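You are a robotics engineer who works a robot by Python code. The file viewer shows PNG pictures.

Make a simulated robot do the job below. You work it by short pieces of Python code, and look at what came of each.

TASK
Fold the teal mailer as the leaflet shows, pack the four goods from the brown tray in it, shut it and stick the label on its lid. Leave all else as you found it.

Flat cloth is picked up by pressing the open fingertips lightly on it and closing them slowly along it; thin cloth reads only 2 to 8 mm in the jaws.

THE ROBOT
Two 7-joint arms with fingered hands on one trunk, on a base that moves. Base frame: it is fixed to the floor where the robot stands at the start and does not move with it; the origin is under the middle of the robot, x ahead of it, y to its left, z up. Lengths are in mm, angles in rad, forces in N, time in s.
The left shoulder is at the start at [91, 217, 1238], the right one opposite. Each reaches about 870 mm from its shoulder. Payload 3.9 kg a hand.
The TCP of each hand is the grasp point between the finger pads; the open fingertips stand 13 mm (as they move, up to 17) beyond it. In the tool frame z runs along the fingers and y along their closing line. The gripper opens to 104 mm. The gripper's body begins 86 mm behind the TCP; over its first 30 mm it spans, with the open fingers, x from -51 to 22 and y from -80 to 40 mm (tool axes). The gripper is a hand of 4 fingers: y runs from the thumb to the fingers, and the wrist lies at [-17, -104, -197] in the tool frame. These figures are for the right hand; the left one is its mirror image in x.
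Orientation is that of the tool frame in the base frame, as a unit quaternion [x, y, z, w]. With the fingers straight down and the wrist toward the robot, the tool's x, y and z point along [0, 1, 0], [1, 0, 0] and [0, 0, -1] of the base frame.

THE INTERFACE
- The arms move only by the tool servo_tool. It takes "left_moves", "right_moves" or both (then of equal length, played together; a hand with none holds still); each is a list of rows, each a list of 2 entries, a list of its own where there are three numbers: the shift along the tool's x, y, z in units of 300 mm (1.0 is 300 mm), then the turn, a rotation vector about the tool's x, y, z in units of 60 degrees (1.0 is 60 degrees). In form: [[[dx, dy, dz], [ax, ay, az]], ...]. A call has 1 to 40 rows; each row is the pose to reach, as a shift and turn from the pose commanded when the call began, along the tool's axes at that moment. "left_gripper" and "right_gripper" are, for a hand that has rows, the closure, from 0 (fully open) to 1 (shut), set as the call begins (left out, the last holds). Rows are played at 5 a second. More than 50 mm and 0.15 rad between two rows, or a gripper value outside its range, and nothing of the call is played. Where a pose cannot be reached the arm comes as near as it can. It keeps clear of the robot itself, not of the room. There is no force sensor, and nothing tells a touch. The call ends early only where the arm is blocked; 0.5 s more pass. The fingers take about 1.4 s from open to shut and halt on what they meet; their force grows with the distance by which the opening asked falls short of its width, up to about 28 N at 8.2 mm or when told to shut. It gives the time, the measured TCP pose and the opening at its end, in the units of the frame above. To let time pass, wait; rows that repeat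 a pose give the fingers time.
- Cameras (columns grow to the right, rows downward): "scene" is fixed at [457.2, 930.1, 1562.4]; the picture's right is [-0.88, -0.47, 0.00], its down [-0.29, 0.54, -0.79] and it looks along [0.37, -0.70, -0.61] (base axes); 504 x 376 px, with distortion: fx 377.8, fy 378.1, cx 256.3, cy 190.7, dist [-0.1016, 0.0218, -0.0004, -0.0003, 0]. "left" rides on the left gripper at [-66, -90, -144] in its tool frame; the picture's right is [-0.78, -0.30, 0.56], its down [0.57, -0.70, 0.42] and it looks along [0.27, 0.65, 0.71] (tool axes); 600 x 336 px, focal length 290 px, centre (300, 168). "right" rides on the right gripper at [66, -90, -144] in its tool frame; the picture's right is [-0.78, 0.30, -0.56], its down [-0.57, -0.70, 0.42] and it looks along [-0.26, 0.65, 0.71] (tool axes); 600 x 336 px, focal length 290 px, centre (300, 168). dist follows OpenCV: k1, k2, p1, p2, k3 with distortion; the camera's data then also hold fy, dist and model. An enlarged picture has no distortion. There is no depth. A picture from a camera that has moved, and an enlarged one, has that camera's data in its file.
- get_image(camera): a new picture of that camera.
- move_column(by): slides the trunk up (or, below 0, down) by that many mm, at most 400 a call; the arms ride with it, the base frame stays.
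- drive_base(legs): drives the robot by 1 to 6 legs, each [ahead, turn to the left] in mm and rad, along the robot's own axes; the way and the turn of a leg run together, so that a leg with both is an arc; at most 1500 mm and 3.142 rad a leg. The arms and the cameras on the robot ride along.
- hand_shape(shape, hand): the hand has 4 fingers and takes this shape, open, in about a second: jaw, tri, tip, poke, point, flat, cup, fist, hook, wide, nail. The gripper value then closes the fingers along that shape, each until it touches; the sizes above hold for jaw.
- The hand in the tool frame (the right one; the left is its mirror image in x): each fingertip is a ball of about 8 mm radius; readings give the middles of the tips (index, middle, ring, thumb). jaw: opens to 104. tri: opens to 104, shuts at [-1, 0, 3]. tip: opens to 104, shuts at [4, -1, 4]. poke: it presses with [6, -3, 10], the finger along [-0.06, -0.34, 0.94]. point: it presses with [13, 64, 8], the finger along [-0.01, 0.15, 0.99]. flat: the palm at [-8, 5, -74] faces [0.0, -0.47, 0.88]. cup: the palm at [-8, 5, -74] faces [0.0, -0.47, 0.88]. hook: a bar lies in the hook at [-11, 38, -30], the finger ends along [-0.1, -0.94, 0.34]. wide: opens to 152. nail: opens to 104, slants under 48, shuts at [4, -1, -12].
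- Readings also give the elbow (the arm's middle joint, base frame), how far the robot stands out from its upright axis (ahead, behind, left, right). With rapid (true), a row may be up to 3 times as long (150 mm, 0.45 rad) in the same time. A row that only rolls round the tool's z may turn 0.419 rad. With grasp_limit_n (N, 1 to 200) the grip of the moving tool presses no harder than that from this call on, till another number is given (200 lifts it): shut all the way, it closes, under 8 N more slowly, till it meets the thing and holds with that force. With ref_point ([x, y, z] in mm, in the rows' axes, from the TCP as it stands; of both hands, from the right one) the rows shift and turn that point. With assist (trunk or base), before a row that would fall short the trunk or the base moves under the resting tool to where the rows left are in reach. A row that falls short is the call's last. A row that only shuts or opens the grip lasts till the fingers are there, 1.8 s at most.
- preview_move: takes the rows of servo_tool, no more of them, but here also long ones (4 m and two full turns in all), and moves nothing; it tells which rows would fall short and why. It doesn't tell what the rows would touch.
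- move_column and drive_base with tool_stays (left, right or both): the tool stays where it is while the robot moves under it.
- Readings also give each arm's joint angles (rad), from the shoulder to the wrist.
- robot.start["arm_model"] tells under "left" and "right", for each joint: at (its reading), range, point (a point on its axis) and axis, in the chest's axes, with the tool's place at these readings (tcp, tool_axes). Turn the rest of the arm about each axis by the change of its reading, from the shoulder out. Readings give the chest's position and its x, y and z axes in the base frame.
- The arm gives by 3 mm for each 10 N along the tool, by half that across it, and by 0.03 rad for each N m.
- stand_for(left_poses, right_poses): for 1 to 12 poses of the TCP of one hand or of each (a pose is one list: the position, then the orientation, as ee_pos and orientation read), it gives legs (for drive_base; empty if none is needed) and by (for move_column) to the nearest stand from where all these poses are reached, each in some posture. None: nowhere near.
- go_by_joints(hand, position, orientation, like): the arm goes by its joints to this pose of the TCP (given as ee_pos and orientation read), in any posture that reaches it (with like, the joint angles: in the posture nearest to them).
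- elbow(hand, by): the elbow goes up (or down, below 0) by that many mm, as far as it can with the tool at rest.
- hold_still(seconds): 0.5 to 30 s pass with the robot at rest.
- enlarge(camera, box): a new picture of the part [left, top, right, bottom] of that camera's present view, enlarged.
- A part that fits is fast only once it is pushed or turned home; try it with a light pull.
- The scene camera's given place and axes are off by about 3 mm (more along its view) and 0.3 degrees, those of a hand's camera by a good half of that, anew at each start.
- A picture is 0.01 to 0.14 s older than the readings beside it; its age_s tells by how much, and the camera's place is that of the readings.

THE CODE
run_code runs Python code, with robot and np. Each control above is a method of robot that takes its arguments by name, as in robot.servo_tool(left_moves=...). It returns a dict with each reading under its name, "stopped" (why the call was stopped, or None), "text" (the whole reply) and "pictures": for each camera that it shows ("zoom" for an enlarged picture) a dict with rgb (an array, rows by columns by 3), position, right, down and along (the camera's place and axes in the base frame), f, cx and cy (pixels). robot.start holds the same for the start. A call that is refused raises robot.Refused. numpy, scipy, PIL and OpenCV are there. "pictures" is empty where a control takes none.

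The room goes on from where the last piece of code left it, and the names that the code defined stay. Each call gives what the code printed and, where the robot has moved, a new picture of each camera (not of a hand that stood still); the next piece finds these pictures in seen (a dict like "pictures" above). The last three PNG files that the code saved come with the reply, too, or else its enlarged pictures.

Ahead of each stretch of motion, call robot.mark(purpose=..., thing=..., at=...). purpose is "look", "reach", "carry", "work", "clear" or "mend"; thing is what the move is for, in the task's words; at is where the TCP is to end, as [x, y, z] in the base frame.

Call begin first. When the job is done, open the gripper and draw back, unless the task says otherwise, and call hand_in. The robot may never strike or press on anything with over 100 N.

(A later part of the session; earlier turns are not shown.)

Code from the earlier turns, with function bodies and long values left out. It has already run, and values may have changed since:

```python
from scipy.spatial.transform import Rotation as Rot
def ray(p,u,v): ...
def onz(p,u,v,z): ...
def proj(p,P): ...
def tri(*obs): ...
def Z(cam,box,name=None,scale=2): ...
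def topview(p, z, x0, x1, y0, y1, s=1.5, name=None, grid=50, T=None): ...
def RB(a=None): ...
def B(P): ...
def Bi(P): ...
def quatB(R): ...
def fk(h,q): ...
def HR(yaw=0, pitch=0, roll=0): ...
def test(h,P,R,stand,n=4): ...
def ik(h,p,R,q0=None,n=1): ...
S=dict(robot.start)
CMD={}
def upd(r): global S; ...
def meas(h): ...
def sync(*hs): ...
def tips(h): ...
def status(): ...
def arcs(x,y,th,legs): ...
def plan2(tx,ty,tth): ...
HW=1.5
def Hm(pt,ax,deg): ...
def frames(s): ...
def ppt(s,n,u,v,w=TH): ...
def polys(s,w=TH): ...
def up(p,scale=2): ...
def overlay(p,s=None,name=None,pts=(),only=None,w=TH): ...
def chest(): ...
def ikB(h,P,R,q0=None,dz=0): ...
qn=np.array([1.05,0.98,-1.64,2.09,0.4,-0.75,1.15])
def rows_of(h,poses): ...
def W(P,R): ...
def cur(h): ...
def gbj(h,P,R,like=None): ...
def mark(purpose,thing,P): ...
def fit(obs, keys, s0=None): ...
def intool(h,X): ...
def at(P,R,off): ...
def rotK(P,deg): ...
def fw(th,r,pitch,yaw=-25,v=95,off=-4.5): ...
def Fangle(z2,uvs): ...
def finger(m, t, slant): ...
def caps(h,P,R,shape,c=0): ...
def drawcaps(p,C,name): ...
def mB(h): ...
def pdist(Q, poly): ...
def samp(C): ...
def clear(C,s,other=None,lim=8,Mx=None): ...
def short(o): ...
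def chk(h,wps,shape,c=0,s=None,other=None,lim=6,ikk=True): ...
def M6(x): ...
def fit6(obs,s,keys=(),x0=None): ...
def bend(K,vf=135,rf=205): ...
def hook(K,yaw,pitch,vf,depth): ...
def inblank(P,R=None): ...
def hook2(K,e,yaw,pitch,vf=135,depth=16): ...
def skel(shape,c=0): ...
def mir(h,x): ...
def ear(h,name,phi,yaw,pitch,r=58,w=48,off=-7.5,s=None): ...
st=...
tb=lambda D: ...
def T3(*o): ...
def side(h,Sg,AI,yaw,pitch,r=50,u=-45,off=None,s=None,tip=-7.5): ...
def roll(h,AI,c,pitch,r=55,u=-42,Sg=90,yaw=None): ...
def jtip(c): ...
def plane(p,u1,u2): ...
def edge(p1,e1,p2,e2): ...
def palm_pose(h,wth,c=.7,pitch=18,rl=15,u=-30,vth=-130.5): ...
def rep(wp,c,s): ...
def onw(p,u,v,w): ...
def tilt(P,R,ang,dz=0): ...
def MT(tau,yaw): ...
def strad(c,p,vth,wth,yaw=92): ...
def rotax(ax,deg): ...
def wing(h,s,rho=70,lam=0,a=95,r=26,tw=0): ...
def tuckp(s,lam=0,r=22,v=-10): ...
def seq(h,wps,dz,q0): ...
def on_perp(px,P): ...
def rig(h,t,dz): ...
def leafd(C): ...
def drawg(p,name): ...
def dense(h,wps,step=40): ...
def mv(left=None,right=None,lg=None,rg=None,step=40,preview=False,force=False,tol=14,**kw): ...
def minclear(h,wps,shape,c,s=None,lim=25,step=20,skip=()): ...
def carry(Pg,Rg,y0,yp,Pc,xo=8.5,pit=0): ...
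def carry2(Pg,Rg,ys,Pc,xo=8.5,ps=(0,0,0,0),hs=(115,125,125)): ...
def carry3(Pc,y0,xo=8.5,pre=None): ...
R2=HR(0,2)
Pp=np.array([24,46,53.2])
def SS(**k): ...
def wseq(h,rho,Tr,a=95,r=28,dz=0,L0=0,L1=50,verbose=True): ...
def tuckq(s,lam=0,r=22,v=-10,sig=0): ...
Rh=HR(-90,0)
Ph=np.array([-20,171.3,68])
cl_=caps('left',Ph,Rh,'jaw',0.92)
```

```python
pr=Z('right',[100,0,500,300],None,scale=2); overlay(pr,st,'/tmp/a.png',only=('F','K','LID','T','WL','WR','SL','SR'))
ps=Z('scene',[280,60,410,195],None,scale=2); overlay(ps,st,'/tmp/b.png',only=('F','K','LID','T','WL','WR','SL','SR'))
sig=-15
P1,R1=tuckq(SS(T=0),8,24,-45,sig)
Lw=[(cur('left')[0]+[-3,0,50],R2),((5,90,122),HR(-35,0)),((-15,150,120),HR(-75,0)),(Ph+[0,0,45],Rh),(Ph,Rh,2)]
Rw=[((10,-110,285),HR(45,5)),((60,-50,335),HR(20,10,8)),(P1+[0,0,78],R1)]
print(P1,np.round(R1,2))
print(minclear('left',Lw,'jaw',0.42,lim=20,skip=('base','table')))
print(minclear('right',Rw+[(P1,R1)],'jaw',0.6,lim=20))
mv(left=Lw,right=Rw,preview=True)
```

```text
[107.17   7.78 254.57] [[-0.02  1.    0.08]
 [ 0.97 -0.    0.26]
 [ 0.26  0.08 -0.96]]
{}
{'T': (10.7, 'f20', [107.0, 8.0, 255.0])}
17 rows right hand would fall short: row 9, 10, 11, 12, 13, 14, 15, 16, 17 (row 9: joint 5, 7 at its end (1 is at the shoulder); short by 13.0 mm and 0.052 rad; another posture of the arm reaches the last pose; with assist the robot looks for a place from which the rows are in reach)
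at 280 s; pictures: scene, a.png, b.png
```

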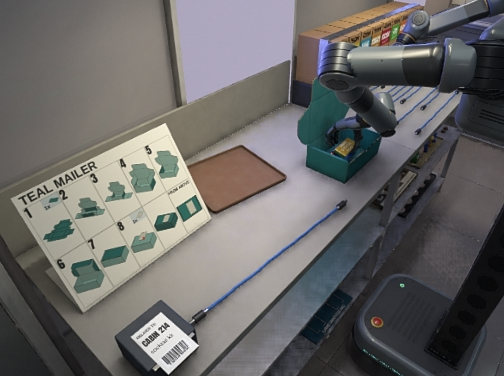

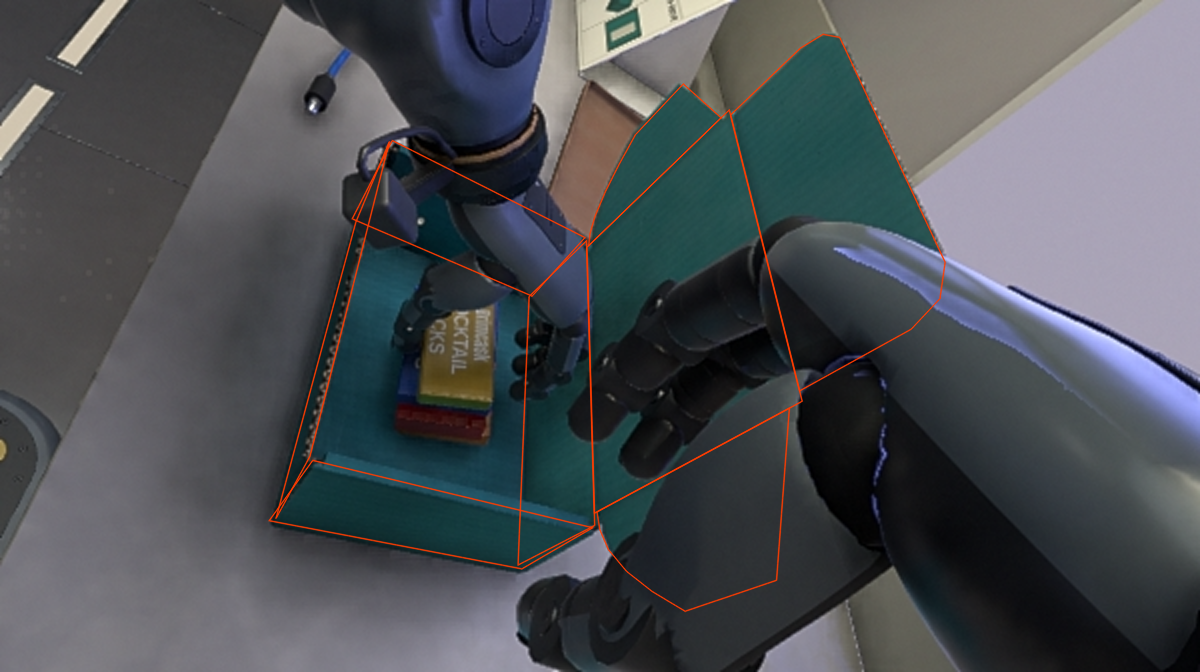

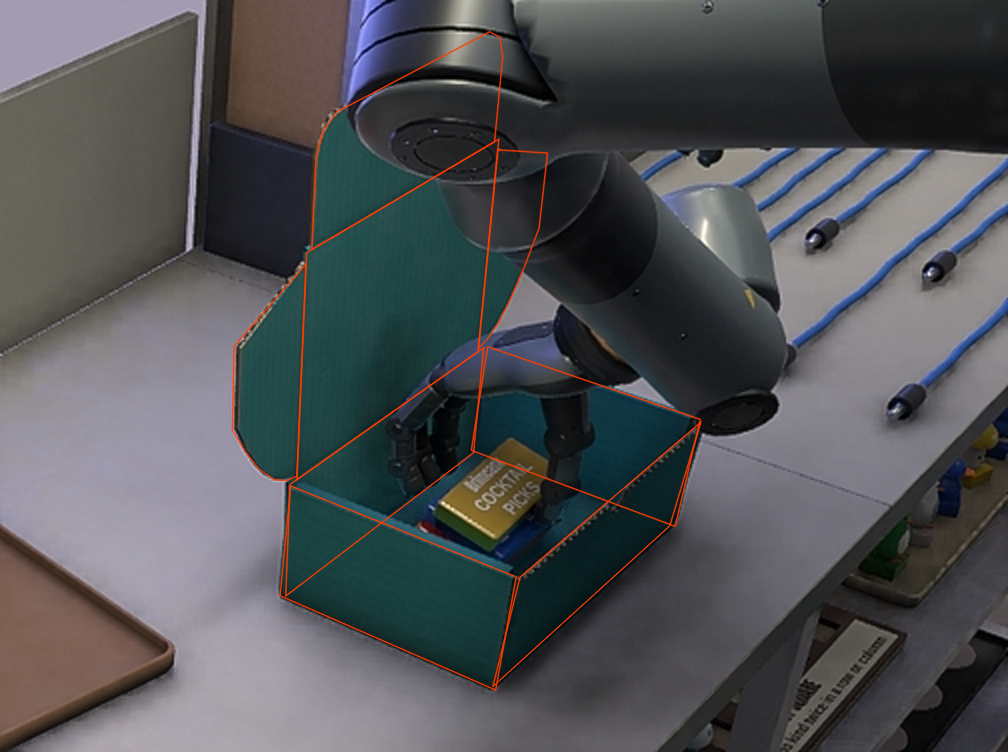

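```python
def ikpath(h,wps,dz,P0=None,q0=None,show=3,step=25):
    save=CMD[h]
    if P0 is not None: CMD[h]=W(*P0)
    D=dense(h,wps,step); CMD[h]=save
    q=np.array(S[h+'_joint angles'] if q0 is None else q0); o=[];mx=0;jm=0
    for i,(p,Q) in enumerate(D):
        e,q2,el,wr=ikB(h,Bi(p),RB().T@Q,q,dz); jm=max(jm,np.abs(q2-q).max()); q=q2; mx=max(mx,e)
        if i%show==0 or i==len(D)-1: o.append(f'{e:.0f}{np.round(q,1).tolist()}')
    print('  maxerr',mx,'maxjump',round(jm,2),' '.join(o)); return q
for dz in(50,100):
    print('dz',dz)
    Pr,Rr=cur('right'); Pr=Pr+[0,0,dz]
    Rw=[((50,-60,335),HR(25,8,8)),(P1+[0,0,78],R1),(P1,R1)]+[tuckq(SS(T=T),lam,24,-45,sig) for T,lam in((25,13),(50,13),(82,13))]
    ikpath('right',Rw,dz,(Pr,Rr))
    for h in('left',):
        ww=[wing(h,SS(WL=Wd,WR=Wd,LID=L,K=86.5+3.5*(L>20)),55,lam,88,34,tw) for Wd,L,lam,tw in[(0,0,15,0),(30,0,8,0),(60,0,0,0),(100,0,-8,0),(100,23,-8,0),(100,46,-8,14)]]
        q0=ikB(h,*ww[0],qn,dz)[1]; ikpath(h,ww[1:],dz,ww[0],q0)
print(ww[-1][1].round(2))
```

```text
dz 50
  maxerr 30.8 maxjump 1.01 0[1.1, 1.7, -1.4, 2.1, -0.9, 0.6, 2.2] 0[1.9, 1.6, -2.2, 2.1, -1.2, 0.3, 3.0] 31[2.2, 1.3, -2.6, 2.1, -0.7, 0.0, 3.0] 0[2.2, 1.0, -2.4, 2.2, 0.5, -0.5, 2.4] 0[2.0, 1.0, -2.4, 2.1, 0.3, -0.6, 2.5] 0[1.8, 1.0, -2.4, 2.2, -0.1, -0.9, 2.7] 0[1.7, 0.8, -2.4, 2.1, -0.4, -1.4, 2.8] 0[1.5, 0.7, -2.4, 1.9, -0.6, -1.7, 2.8] 0[1.3, 0.5, -2.5, 1.6, -0.7, -2.0, 2.7] 0[1.1, 0.5, -2.2, 1.4, -1.0, -2.0, 2.6]
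  maxerr 0 maxjump 0.22 0[1.2, 1.0, -1.9, 1.1, -0.1, 1.3, -0.3] 0[1.1, 1.2, -1.8, 1.6, -0.0, 0.8, -0.2] 0[0.8, 1.3, -1.5, 2.0, 0.2, 0.2, -0.3] 0[0.3, 1.2, -1.1, 2.1, 0.0, -0.2, -0.2] 0[-0.1, 0.8, -0.8, 2.0, -0.5, -0.2, -0.3] 0[-0.5, 0.3, -0.5, 1.8, -0.7, 0.3, -0.8] 0[-0.5, 0.2, -0.4, 1.8, -0.7, 0.4, -0.9]
dz 100
  maxerr 19.5 maxjump 0.84 0[1.0, 1.7, -1.4, 2.1, -0.9, 0.6, 2.2] 0[1.9, 1.5, -2.2, 2.1, -1.2, 0.2, 3.0] 0[2.1, 1.2, -2.6, 2.2, -0.0, -0.4, 2.3] 0[2.1, 0.9, -2.4, 2.2, 0.4, -0.6, 2.5] 0[1.9, 0.9, -2.4, 2.1, 0.2, -0.6, 2.6] 0[1.7, 0.9, -2.4, 2.1, -0.2, -1.0, 2.7] 0[1.5, 0.7, -2.4, 2.0, -0.4, -1.4, 2.8] 0[1.4, 0.6, -2.4, 1.8, -0.6, -1.7, 2.8] 0[1.2, 0.4, -2.5, 1.5, -0.7, -2.0, 2.8] 0[1.0, 0.4, -2.3, 1.2, -1.0, -2.0, 2.7]
  maxerr 0 maxjump 0.24 0[1.1, 0.9, -1.9, 1.0, -0.0, 1.3, -0.4] 0[1.0, 1.1, -1.8, 1.5, 0.1, 0.8, -0.3] 0[0.7, 1.2, -1.5, 1.9, 0.2, 0.3, -0.4] 0[0.2, 1.0, -1.0, 2.0, 0.1, -0.2, -0.4] 0[-0.2, 0.7, -0.7, 1.9, -0.4, -0.1, -0.6] 0[-0.5, 0.3, -0.5, 1.7, -0.5, 0.4, -1.0] 0[-0.5, 0.2, -0.5, 1.6, -0.5, 0.5, -1.1]
[[ 0.05  0.03  1.  ]
 [ 0.02 -1.    0.03]
 [ 1.    0.02 -0.05]]
at 280 s; pictures: none, as the robot has not moved
```

```python
def fkB(h,q,dz=0):
    c,C=chest(); r=fk(h,np.array(q)); return Bi(C@r[0]+c+[0,0,dz]),RB().T@C@r[1]
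def jpath(h,P,R,qt=None,n=10,q0=None,dz=0):
    q0=np.array(S[h+'_joint angles'] if q0 is None else q0)
    e,q1,_,_=ikB(h,P,R,qn if qt is None else qt,dz)
    Pa,Ra=fkB(h,q0,dz); Pb,Rb=fkB(h,q1,dz); Pc,Rc_=cur(h); Pc=Pc+[0,0,dz]
    ea,eb=Pc-Pa,np.array(P)-Pb; ra=Rot.from_matrix(Rc_@Ra.T).as_rotvec(); rb=Rot.from_matrix(R@Rb.T).as_rotvec()
    o=[]
    for t in np.linspace(0,1,n+1)[1:]:
        p,Q=fkB(h,q0*(1-t)+q1*t,dz); o.append((p+ea*(1-t)+eb*t,Rot.from_rotvec(ra*(1-t)+rb*t).as_matrix()@Q))
    return o,q1
Rw,q1=jpath('right',P1+[0,0,78],R1,[1.5,1.2,-1.7,2.2,.5,-.8,1.9],n=12)
print(q1.round(2),[w[0].round().tolist() for w in Rw])
print(minclear('right',Rw+[(P1,R1)],'jaw',0.6,lim=20))
mv(right=Rw+[(P1,R1)]+[tuckq(SS(T=T),lam,24,-45,sig) for T,lam in((25,13),(50,13),(80,13))],preview=True)
```

```text
[ 1.66  1.25 -1.65  2.28  0.88 -0.95  1.77] [[12.0, -98.0, 269.0], [37.0, -67.0, 301.0], [60.0, -42.0, 330.0], [81.0, -24.0, 356.0], [100.0, -10.0, 375.0], [115.0, -0.0, 387.0], [127.0, 7.0, 391.0], [135.0, 12.0, 389.0], [137.0, 14.0, 381.0], [133.0, 15.0, 367.0], [123.0, 13.0, 351.0], [107.0, 8.0, 333.0]]
{'T': (10.7, 'f20', [107.0, 8.0, 255.0])}
31 rows right hand would fall short: row 26, 27, 28, 29, 30, 31 (row 26: the arm would meet the other arm; short by 3.0 mm and 0.14 rad; another posture of the arm reaches the last pose; with assist the robot looks for a place from which the rows are in reach)
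at 280 s; pictures: scene
```

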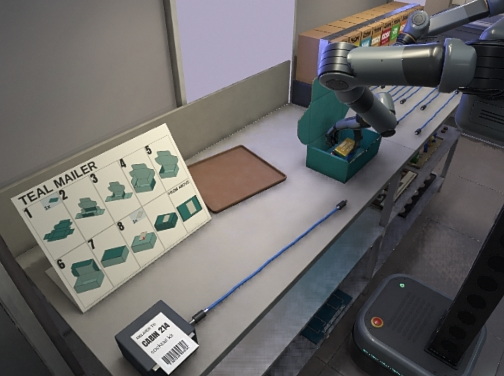

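```python
Rw2=[(np.array([min(p[0],112),p[1],p[2] if p[2]<335 else 335+(p[2]-335)*.3]),R) for p,R in Rw[:-1:1]]+[Rw[-1]]
Rw2=Rw2[:4]+[Rw2[5],Rw2[7],Rw2[9],Rw2[11]]
print(minclear('right',Rw2+[(P1,R1)],'jaw',0.6,lim=25))
fold=[tuckq(SS(T=T),lam,24,-45,sig) for T,lam in((25,13),(50,13),(80,13))]
print(len(dense('left',Lw)),len(dense('right',Rw2)))
mv(left=Lw,right=Rw2+[(P1,R1)]+fold,preview=True)
for w in fold: print(short(clear(caps('right',*w,'jaw',0.95),st,cl_,15)))
```

```text
{'T': (10.7, 'f20', [107.0, 8.0, 255.0]), 'LID': (24.0, 't2', [107.0, 8.0, 255.0])}
17 16
30 rows every row is in reach
f21|T:-10.3 f01|T:-9.1 f20|T:-9.1 f11|T:-8.9 f02|T:-8.3 f12|T:-7.2 f22|T:-6.5 f00|T:-1.9 f10|T:-0.4 t2|T:7.6 t2|LID:11.6 f22|LID:13.4 f12|LID:14.2
f22|T:-2.3 f12|T:-1.3 f02|T:3.0 f21|T:3.6 f11|T:4.6 f01|T:8.9 t2|T:11.2 t2|LID:11.6 f22|LID:13.4 f12|LID:14.2
f22|T:7.5 f12|T:8.6 t2|LID:10.3 wrist2|F:10.4 t2|T:11.6 wrist2|SR:12.5 wrist2|FR:12.8 f22|LID:13.4 f02|T:13.4 f12|LID:14.2 wrist2|AR:14.4 wrist2|IR:14.4
at 280 s; pictures: scene
```

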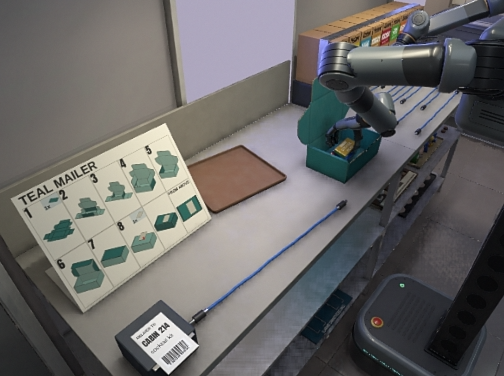

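```python
Lw=[(cur('left')[0]+[-1,0,25],R2,2),(cur('left')[0]+[-5,5,55],HR(-6,2)),((5,95,122),HR(-35,0)),((-15,150,120),HR(-72,0)),(Ph+[0,0,35],Rh)]
mark('reach','teal mailer: tuck flap',P1)
mv(left=Lw,right=Rw2); status()
ps=Z('scene',[280,40,410,195],None,scale=2); overlay(ps,st,'/tmp/b.png',only=('F','K','LID','T','WL','WR','SL','SR'),pts=list(tips('left'))+list(tips('right')))
pr=Z('right',[150,50,550,336],None,scale=2); overlay(pr,st,'/tmp/a.png',only=('F','K','LID','T','WL','WR','SL','SR'))
pl=Z('left',[150,50,550,336],None,scale=2); overlay(pl,st,'/tmp/c.png',only=('F','K','LID','T','WL','WR','SL','SR'))
```

```text
t 284.2 stopped None base [261.1, -110.6, -0.226] chest [-447.43   57.69  472.8 ]
left wide w 59.8 tcp [-18.73 173.22  97.9 ] meas-cmd [ 1.27  1.92 -5.1 ] [ 0.15 -0.33  0.04] q [ 1.64  1.16 -2.39  1.96 -0.11  0.29  1.16] elb [-149.  470.  546.]
   tips [[-29.0, 136.7, 93.3], [-7.2, 136.1, 94.2], [14.4, 136.0, 96.8], [-18.4, 211.1, 95.4]]
right jaw w 42.0 tcp [108.28   9.2  331.8 ] meas-cmd [ 1.1   1.42 -0.77] [-0.02  0.01 -0.06] q [ 2.15  1.16 -2.19  2.27  0.85 -0.68  2.02] elb [-184. -326.  657.]
   tips [[137.2, 19.0, 332.2], [137.3, -0.2, 327.3], [137.8, -22.5, 326.3], [80.2, 10.7, 326.6]]
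at 284 s; pictures: scene, right, left, b.png, a.png, c.png
```

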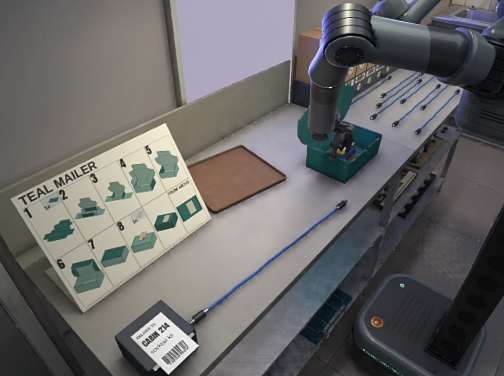

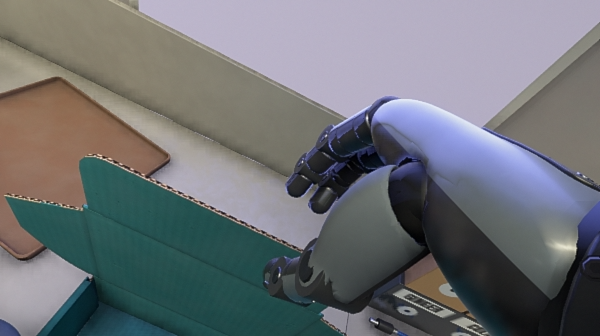

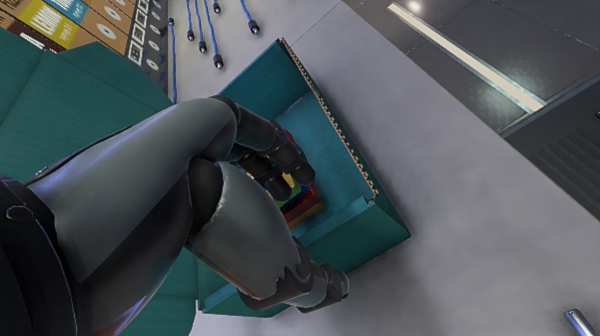

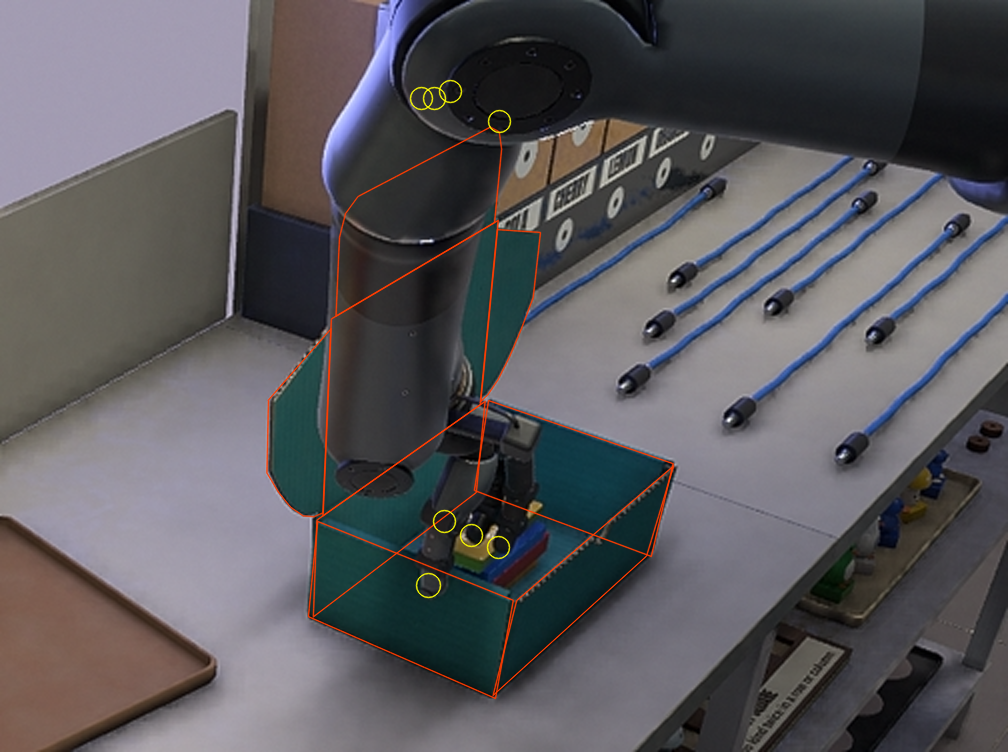

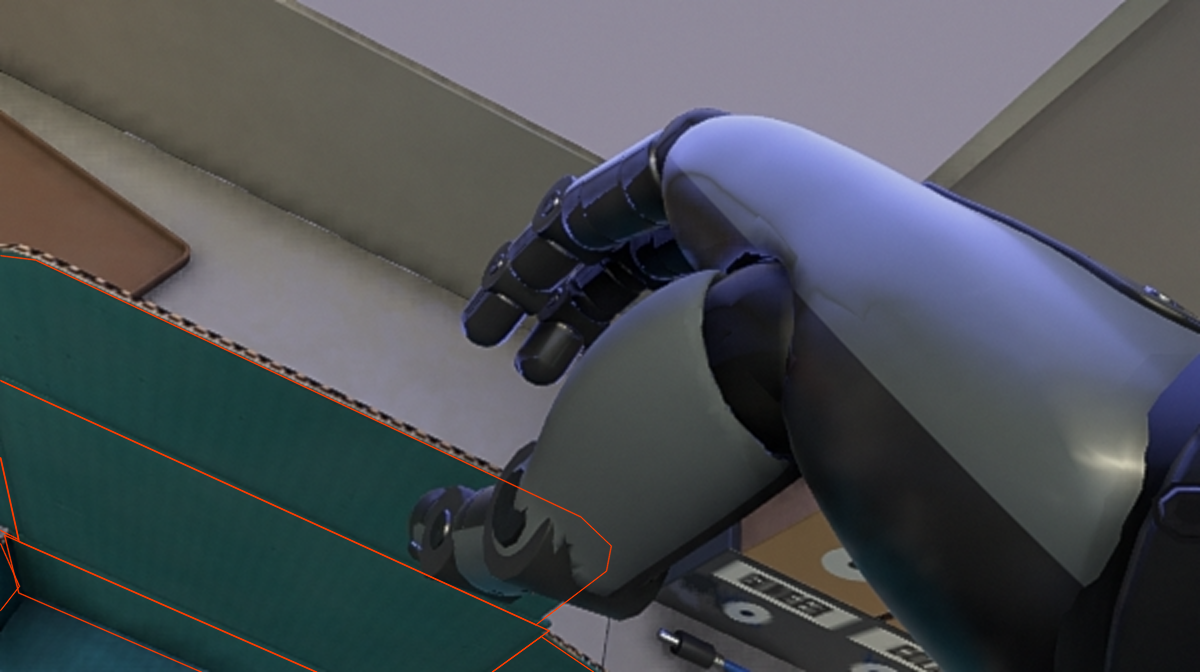

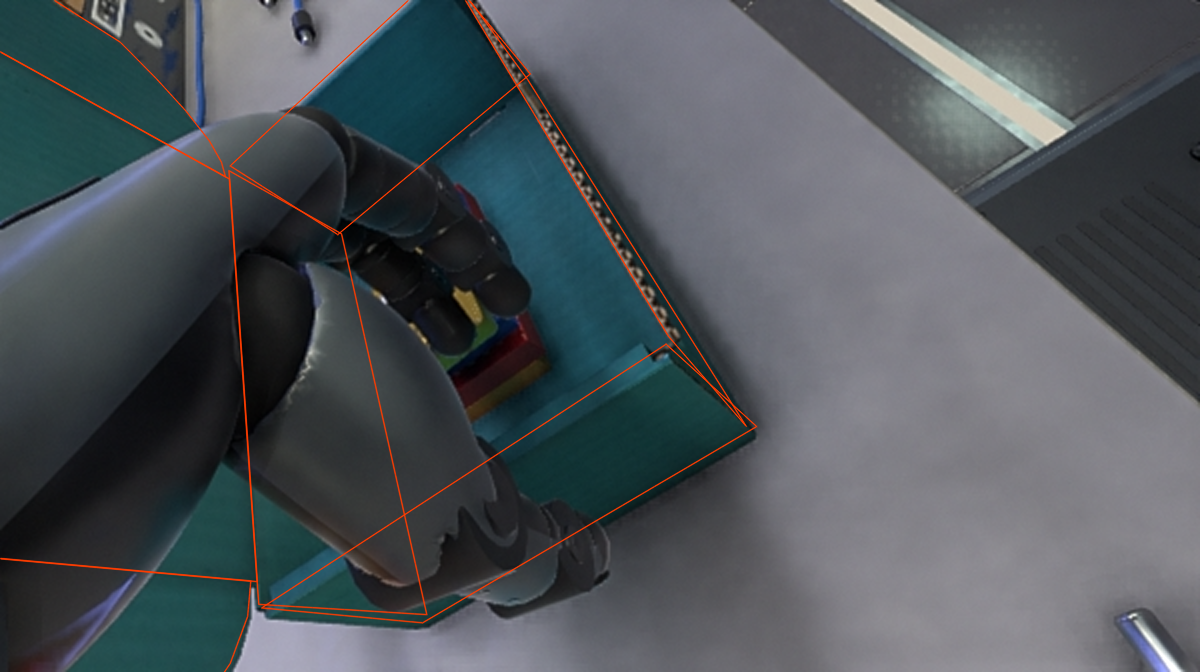

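```python
sync()
Ph=np.array([-20,172,67.])
mv(left=[(Ph,Rh,4)],right=[(P1,R1,4)],lg=0.8,rg=0.7)
print(mB('left')[0],mB('right')[0])
mv(left=[(Ph,Rh,1)],right=[(P1,R1,1)],lg=1,rg=1,grasp_limit_n=200); status()
pr=Z('right',[150,50,550,336],None,scale=2); overlay(pr,st,'/tmp/a.png',only=('F','K','LID','T','WL','WR','SL','SR'))
pl=Z('left',[0,0,600,336],None,scale=2); overlay(pl,st,'/tmp/c.png',only=('F','K','LID','T','WL','WR','SL','SR'))
```

```text
[-20.12 172.11  68.1 ] [106.85   8.69 253.9 ]
t 288.4 stopped None base [261.1, -110.6, -0.226] chest [-447.06   57.87  470.2 ]
left wide w 3.0 tcp [-20.57 171.8   68.2 ] meas-cmd [-0.57 -0.2   1.2 ] [-0.23 -0.02  0.04] q [ 1.52  1.13 -2.33  1.91 -0.1   0.28  1.11] elb [-139.  466.  522.]
   tips [[-28.1, 162.7, 63.6], [-10.3, 162.6, 65.2], [9.3, 162.8, 67.8], [-20.3, 182.8, 65.5]]
right jaw w 0.1 tcp [106.71   7.94 254.5 ] meas-cmd [-0.47  0.17 -0.07] [0.04 0.06 0.28] q [ 1.93  1.1  -2.18  2.22  0.55 -0.7   2.19] elb [-150. -328.  609.]
   tips [[111.2, 15.5, 253.3], [112.4, -2.0, 249.2], [111.4, -20.2, 245.6], [98.7, 8.7, 252.2]]
at 288 s; pictures: scene, right, left, a.png, c.png
```

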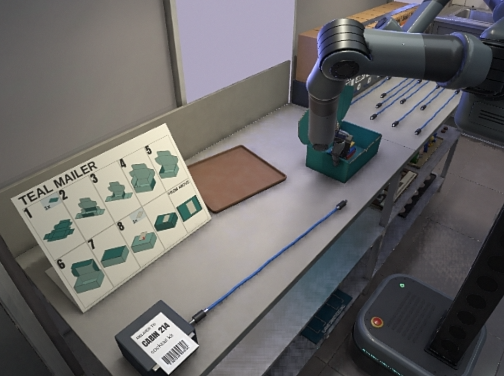

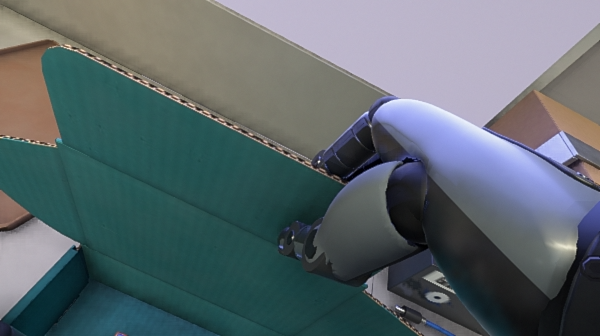

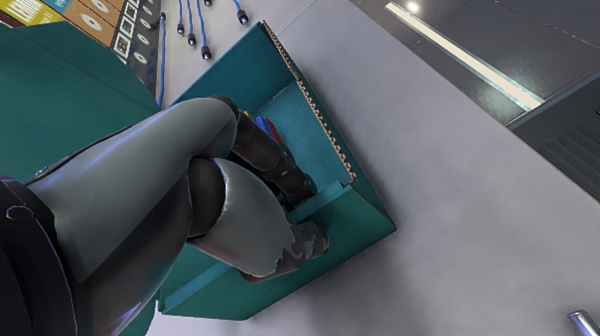

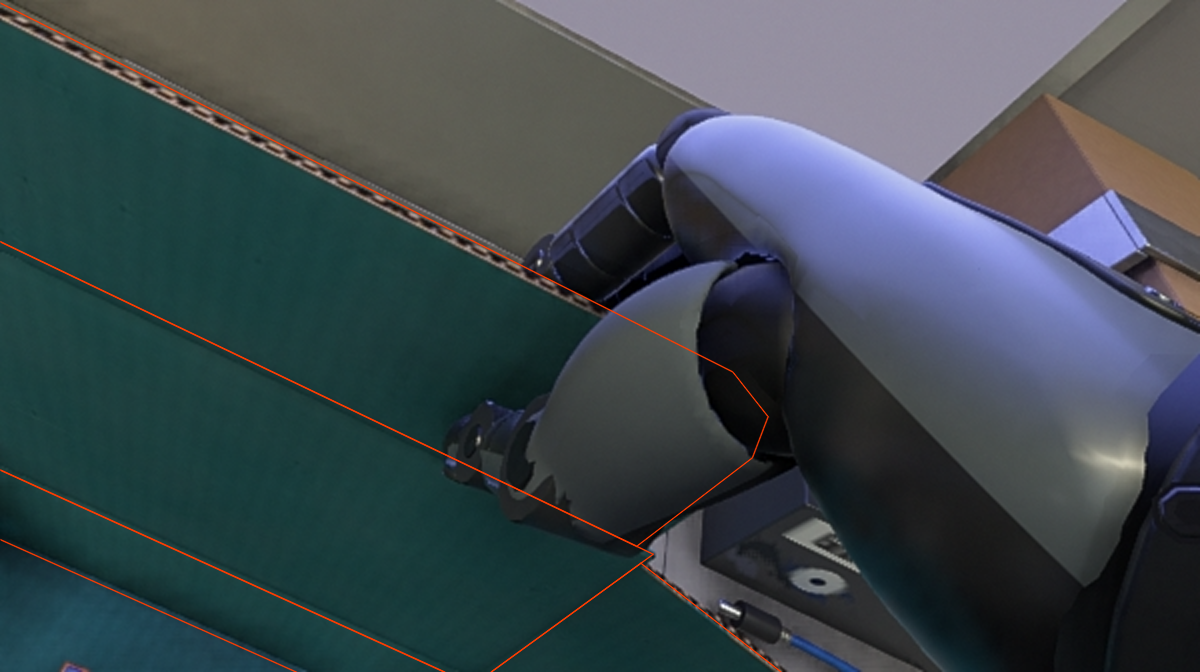

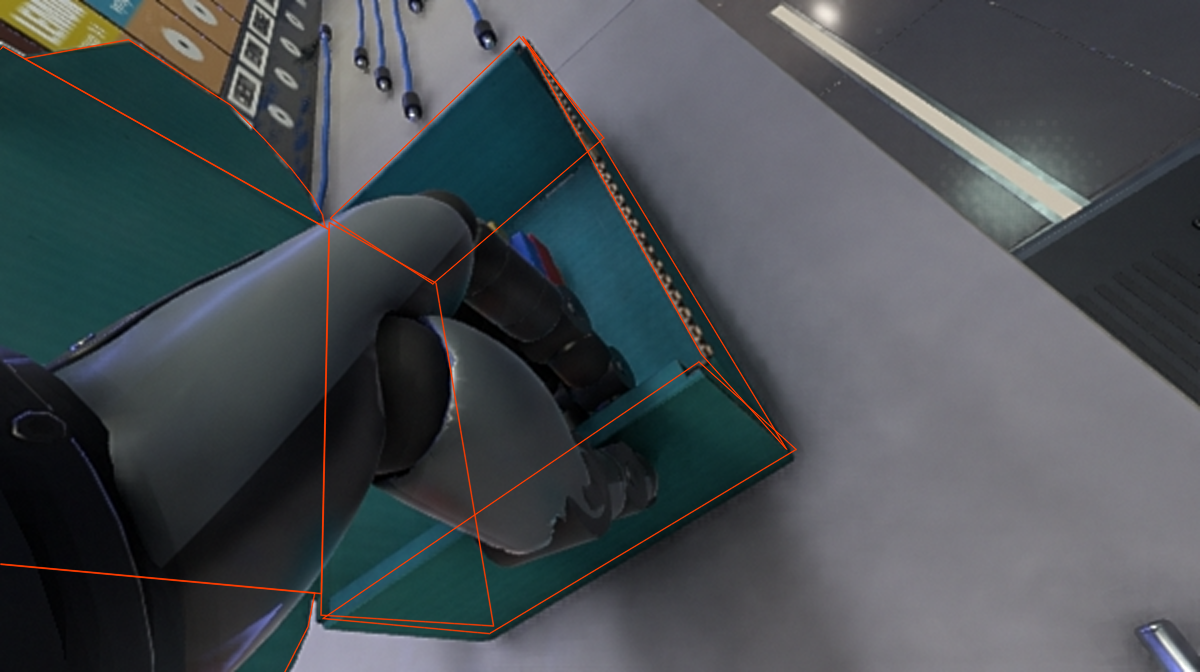

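```python
mark('work','teal mailer: tuck flap',tuckq(SS(T=80),15,24,-45,sig)[0])
mv(right=[(*tuckq(SS(T=T,LID=L),lam,24,-45,sig),2) for T,lam,L in((8,15,0),(22,17,-1),(36,17,-2),(50,17,-3))]); status()
s1=SS(T=50,LID=-3)
ps=Z('scene',[280,40,410,195],None,scale=2); overlay(ps,s1,'/tmp/b.png',only=('F','K','LID','T','WL','WR','SL','SR'))
pr=Z('right',[0,0,600,336],None,scale=2); overlay(pr,s1,'/tmp/a.png',only=('F','K','LID','T','WL','WR','SL','SR'))
pl=Z('left',[0,0,600,336],None,scale=2); overlay(pl,s1,'/tmp/c.png',only=('F','K','LID','T','WL','WR','SL','SR'))
```

```text
t 290.6 stopped None base [261.1, -110.6, -0.226] chest [-447.51   57.57  470.6 ]
left wide w 2.8 tcp [-19.64 171.29  68.5 ] meas-cmd [ 0.36 -0.71  1.5 ] [-0.23 -0.02  0.17] q [ 1.52  1.13 -2.32  1.9  -0.11  0.28  1.12] elb [-141.  468.  518.]
   tips [[-27.7, 162.5, 64.3], [-8.5, 162.6, 64.4], [10.3, 162.4, 68.1], [-19.4, 182.6, 66.4]]
right jaw w 0.1 tcp [ 93.35   7.74 248.3 ] meas-cmd [-4.14 -0.05  0.99] [0.35 0.39 0.66] q [ 1.34  0.94 -2.12  2.04 -0.78 -1.53  2.52] elb [-123. -333.  459.]
   tips [[96.9, 15.3, 251.4], [100.6, -1.7, 248.4], [103.6, -20.3, 246.9], [91.1, 8.0, 239.8]]
at 291 s; pictures: scene, right, b.png, a.png, c.png
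```

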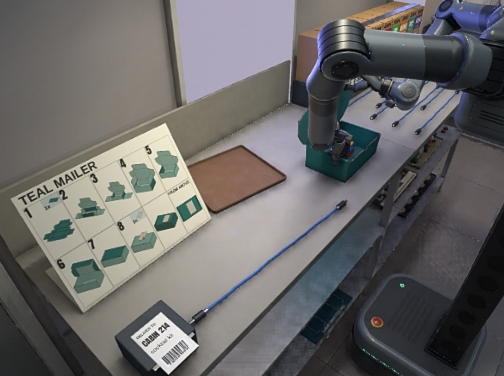

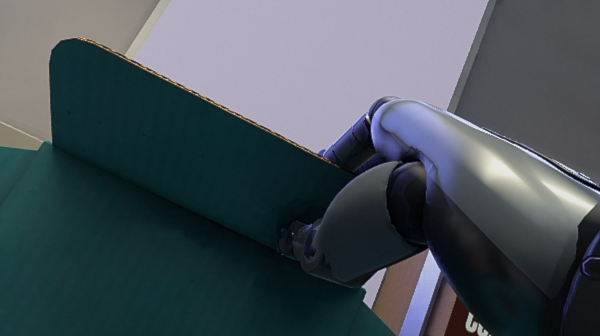

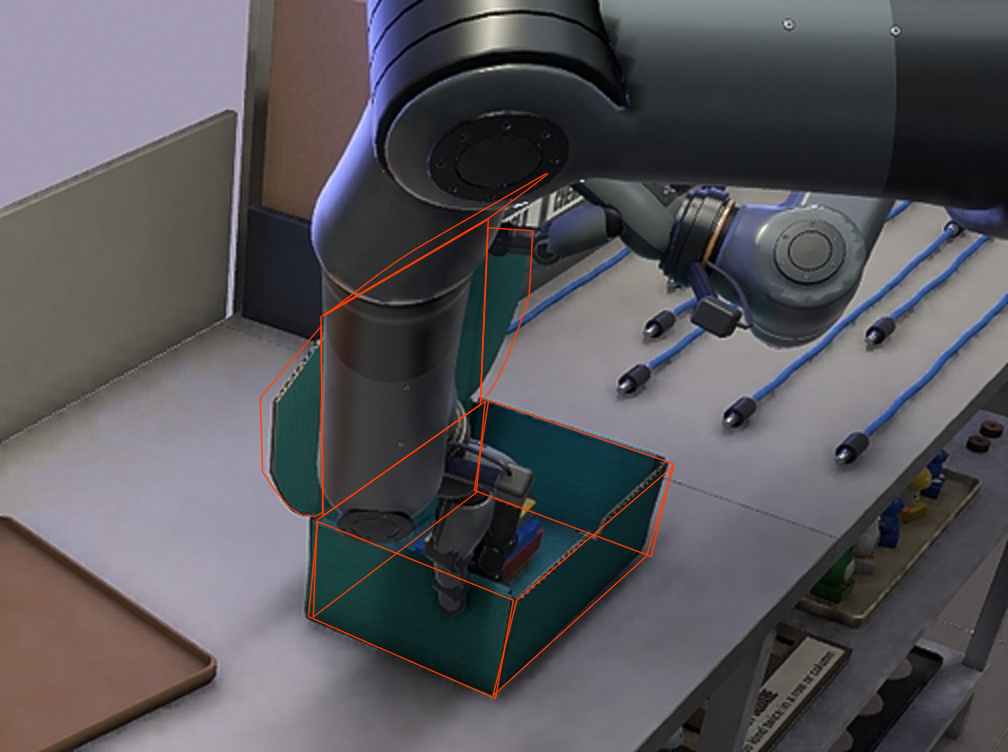

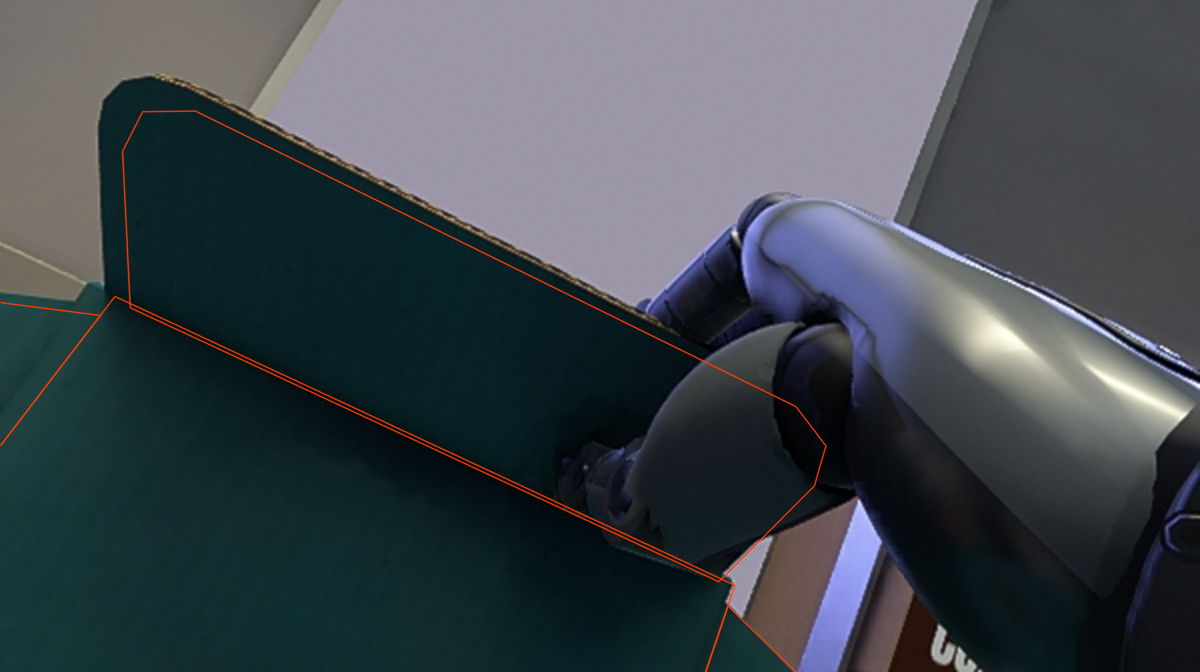

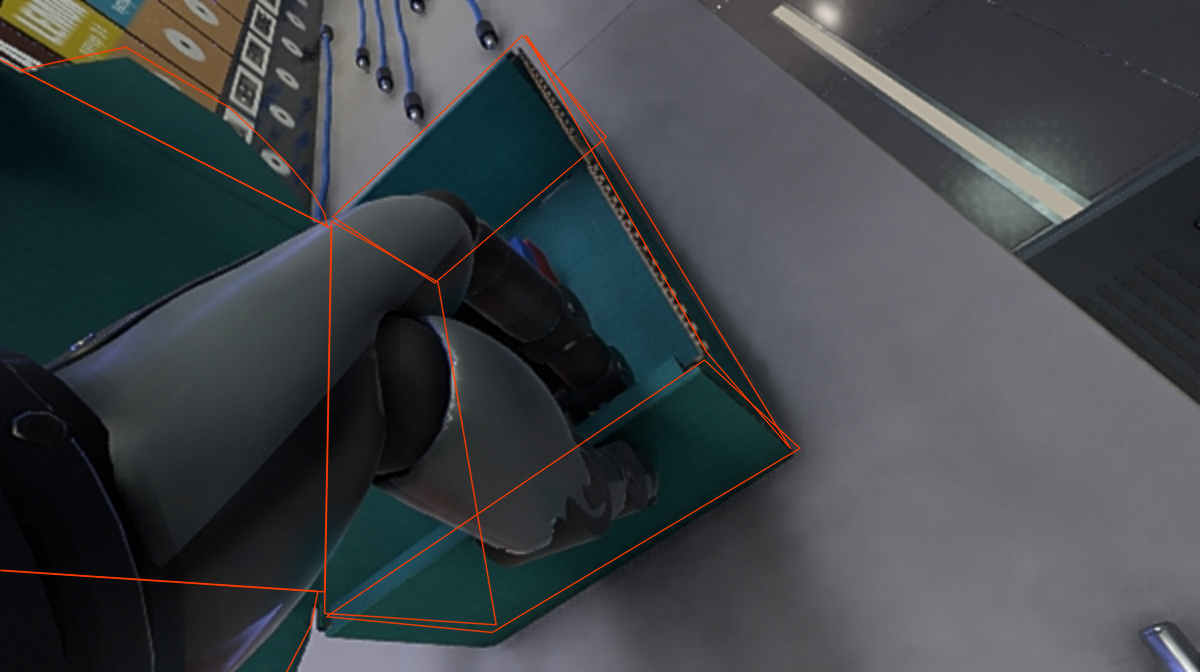

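```python
obs=[(pr,(104,283),'LID',(306,110.5)),(pr,(100,125),'T',(360,105)),(pr,(120,82),'T',(374,99)),(pr,(157,77),'T',(381,85)),(pr,(729,572),'LID',(306,-110.5)),
(ps,(273,399),'WL',(275,181.5)),(ps,(273,472),'WL',(222,181.5)),(pl,(122,55),'WR',(275,-181.5)),(pl,(514,45),'F',(-157.5,-121.5))]
s1=fit(obs,['K','LID','T','WL','WR','du','dv','da'],SS(T=40))
overlay(pr,s1,'/tmp/a.png',only=('F','K','LID','T','WL','WR','SL','SR'))
M=frames(s1)['T']; P,R=mB('right'); print((P-M[:3,3])@M[:3,:3], np.degrees(np.arcsin(R[:,2]@M[:3,2])))
```

```text
{'K': 89.6, 'LID': -2.7, 'T': 45.8, 'WL': 6.8, 'WR': -5.0, 'du': 23.6, 'dv': 56.5, 'da': 0.1} res [3.  1.5 1.5 3.5 3.  2.7 3.1 1.2 0.3]
[329.41 -48.88   1.06] -16.876837296522023
at 291 s; pictures: a.png
```

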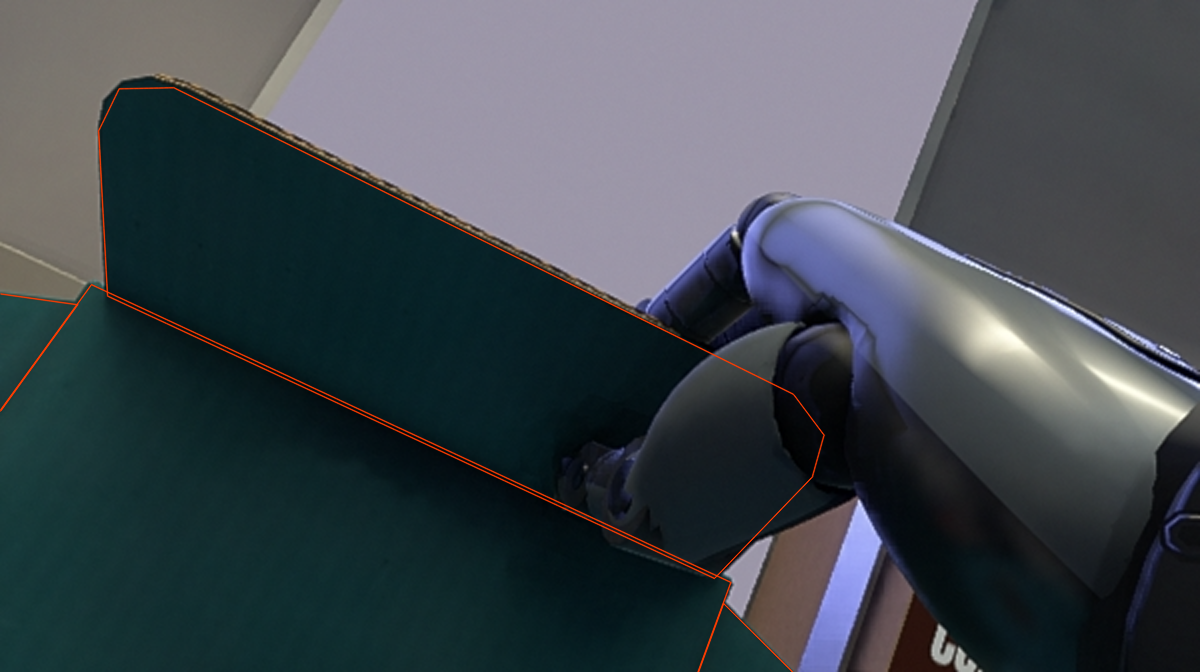

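```python
for T,L in((75,-3),(78,-6),(80,-10),(83,-12),(86,-16),(90,-20)):
    w=tuckq(SS(T=T,LID=L),19,24,-45,sig)
    cl={k:d for k,d in clear(caps('right',*w,'jaw',0.95),SS(T=T,LID=L),cl_,25).items() if not(k[1] in('T','LID') and k[0][0] in 'ft')}
    print(T,L,T+L+19,w[0].round(),short(cl)[:150]); mv(right=[w],preview=True)
```

```text
75 -3 91 [ 92.   8. 239.] palm|T:15.3 wrist2|F:15.6 wrist2|SR:17.2 wrist2|FR:18.1 wrist2|AR:18.6 wrist2|IR:18.6
4 rows every row is in reach
78 -6 91 [ 99.   8. 238.] wrist2|F:11.2 wrist2|SR:12.6 wrist2|AR:13.6 wrist2|IR:13.6 wrist2|FR:13.8 palm|T:15.3 wrist|F:21.2 wrist|SR:22.6 wrist|AR:23.6 wrist|IR:23.6 wrist|FR:
4 rows every row is in reach
80 -10 89 [110.   8. 236.] wrist2|F:13.9 wrist2|SR:14.8 palm|T:15.3 wrist2|AR:15.4 wrist2|IR:15.4 wrist2|FR:16.6 wrist|F:23.9 wrist|SR:24.8
4 rows every row is in reach
83 -12 90 [115.   8. 235.] wrist2|F:7.5 wrist2|SR:8.2 wrist2|AR:8.5 wrist2|IR:8.5 wrist2|FR:10.2 palm|T:15.3 wrist|F:17.5 wrist|SR:18.2 wrist|AR:18.5 wrist|IR:18.5 wrist|FR:20.2
4 rows every row is in reach
86 -16 89 [125.   8. 232.] wrist2|F:7.0 wrist2|AR:7.1 wrist2|IR:7.1 wrist2|SR:7.3 wrist2|FR:9.8 palm|T:15.3 wrist|F:17.0 wrist|AR:17.1 wrist|IR:17.1 wrist|SR:17.3 wrist|FR:19.8
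4 rows every row is in reach
90 -20 89 [134.   8. 228.] wrist2|AR:2.3 wrist2|IR:2.3 wrist2|SR:3.2 wrist2|F:3.4 wrist2|FR:5.9 wrist|AR:12.3 wrist|IR:12.3 wrist|SR:13.2 wrist|F:13.4 palm|T:15.3 wrist|FR:15.9
4 rows every row is in reach
at 291 s; pictures: scene
```

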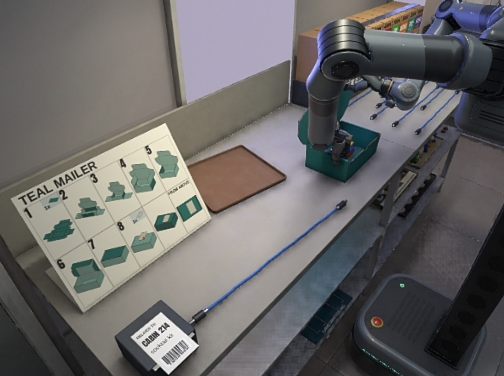

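```python
mv(right=[(*tuckq(SS(T=T,LID=L),19,24,-45,sig),2) for T,L in((60,-5),(71,-8),(81,-10))]); status()
pr=Z('right',[0,0,600,336],None,scale=2); overlay(pr,SS(T=80,LID=-9),'/tmp/a.png',only=('F','K','LID','T','WL','WR','SL','SR'))
pl=Z('left',[0,0,600,336],None,scale=2); overlay(pl,SS(T=80,LID=-9),'/tmp/c.png',only=('F','K','LID','T','WL','WR','SL','SR'))
```

```text
t 292.2 stopped None base [261.1, -110.6, -0.226] chest [-447.27   58.34  472.8 ]
left wide w 2.8 tcp [-19.64 171.29  68.9 ] meas-cmd [ 0.36 -0.71  1.9 ] [-0.23 -0.02  0.04] q [ 1.52  1.13 -2.32  1.9  -0.11  0.28  1.12] elb [-141.  468.  518.]
   tips [[-27.7, 162.6, 64.7], [-8.5, 162.6, 64.8], [10.3, 162.3, 68.5], [-19.1, 182.0, 65.4]]
right jaw w 0.1 tcp [106.22   7.84 238.3 ] meas-cmd [-3.48  0.07  2.36] [-0.13  0.05  0.3 ] q [ 1.08  0.75 -1.98  1.6  -1.19 -1.73  2.53] elb [-130. -304.  382.]
   tips [[108.1, 15.4, 242.6], [112.6, -1.7, 241.6], [115.1, -21.1, 240.7], [107.8, 7.4, 230.0]]
at 292 s; pictures: scene, right, a.png, c.png
```

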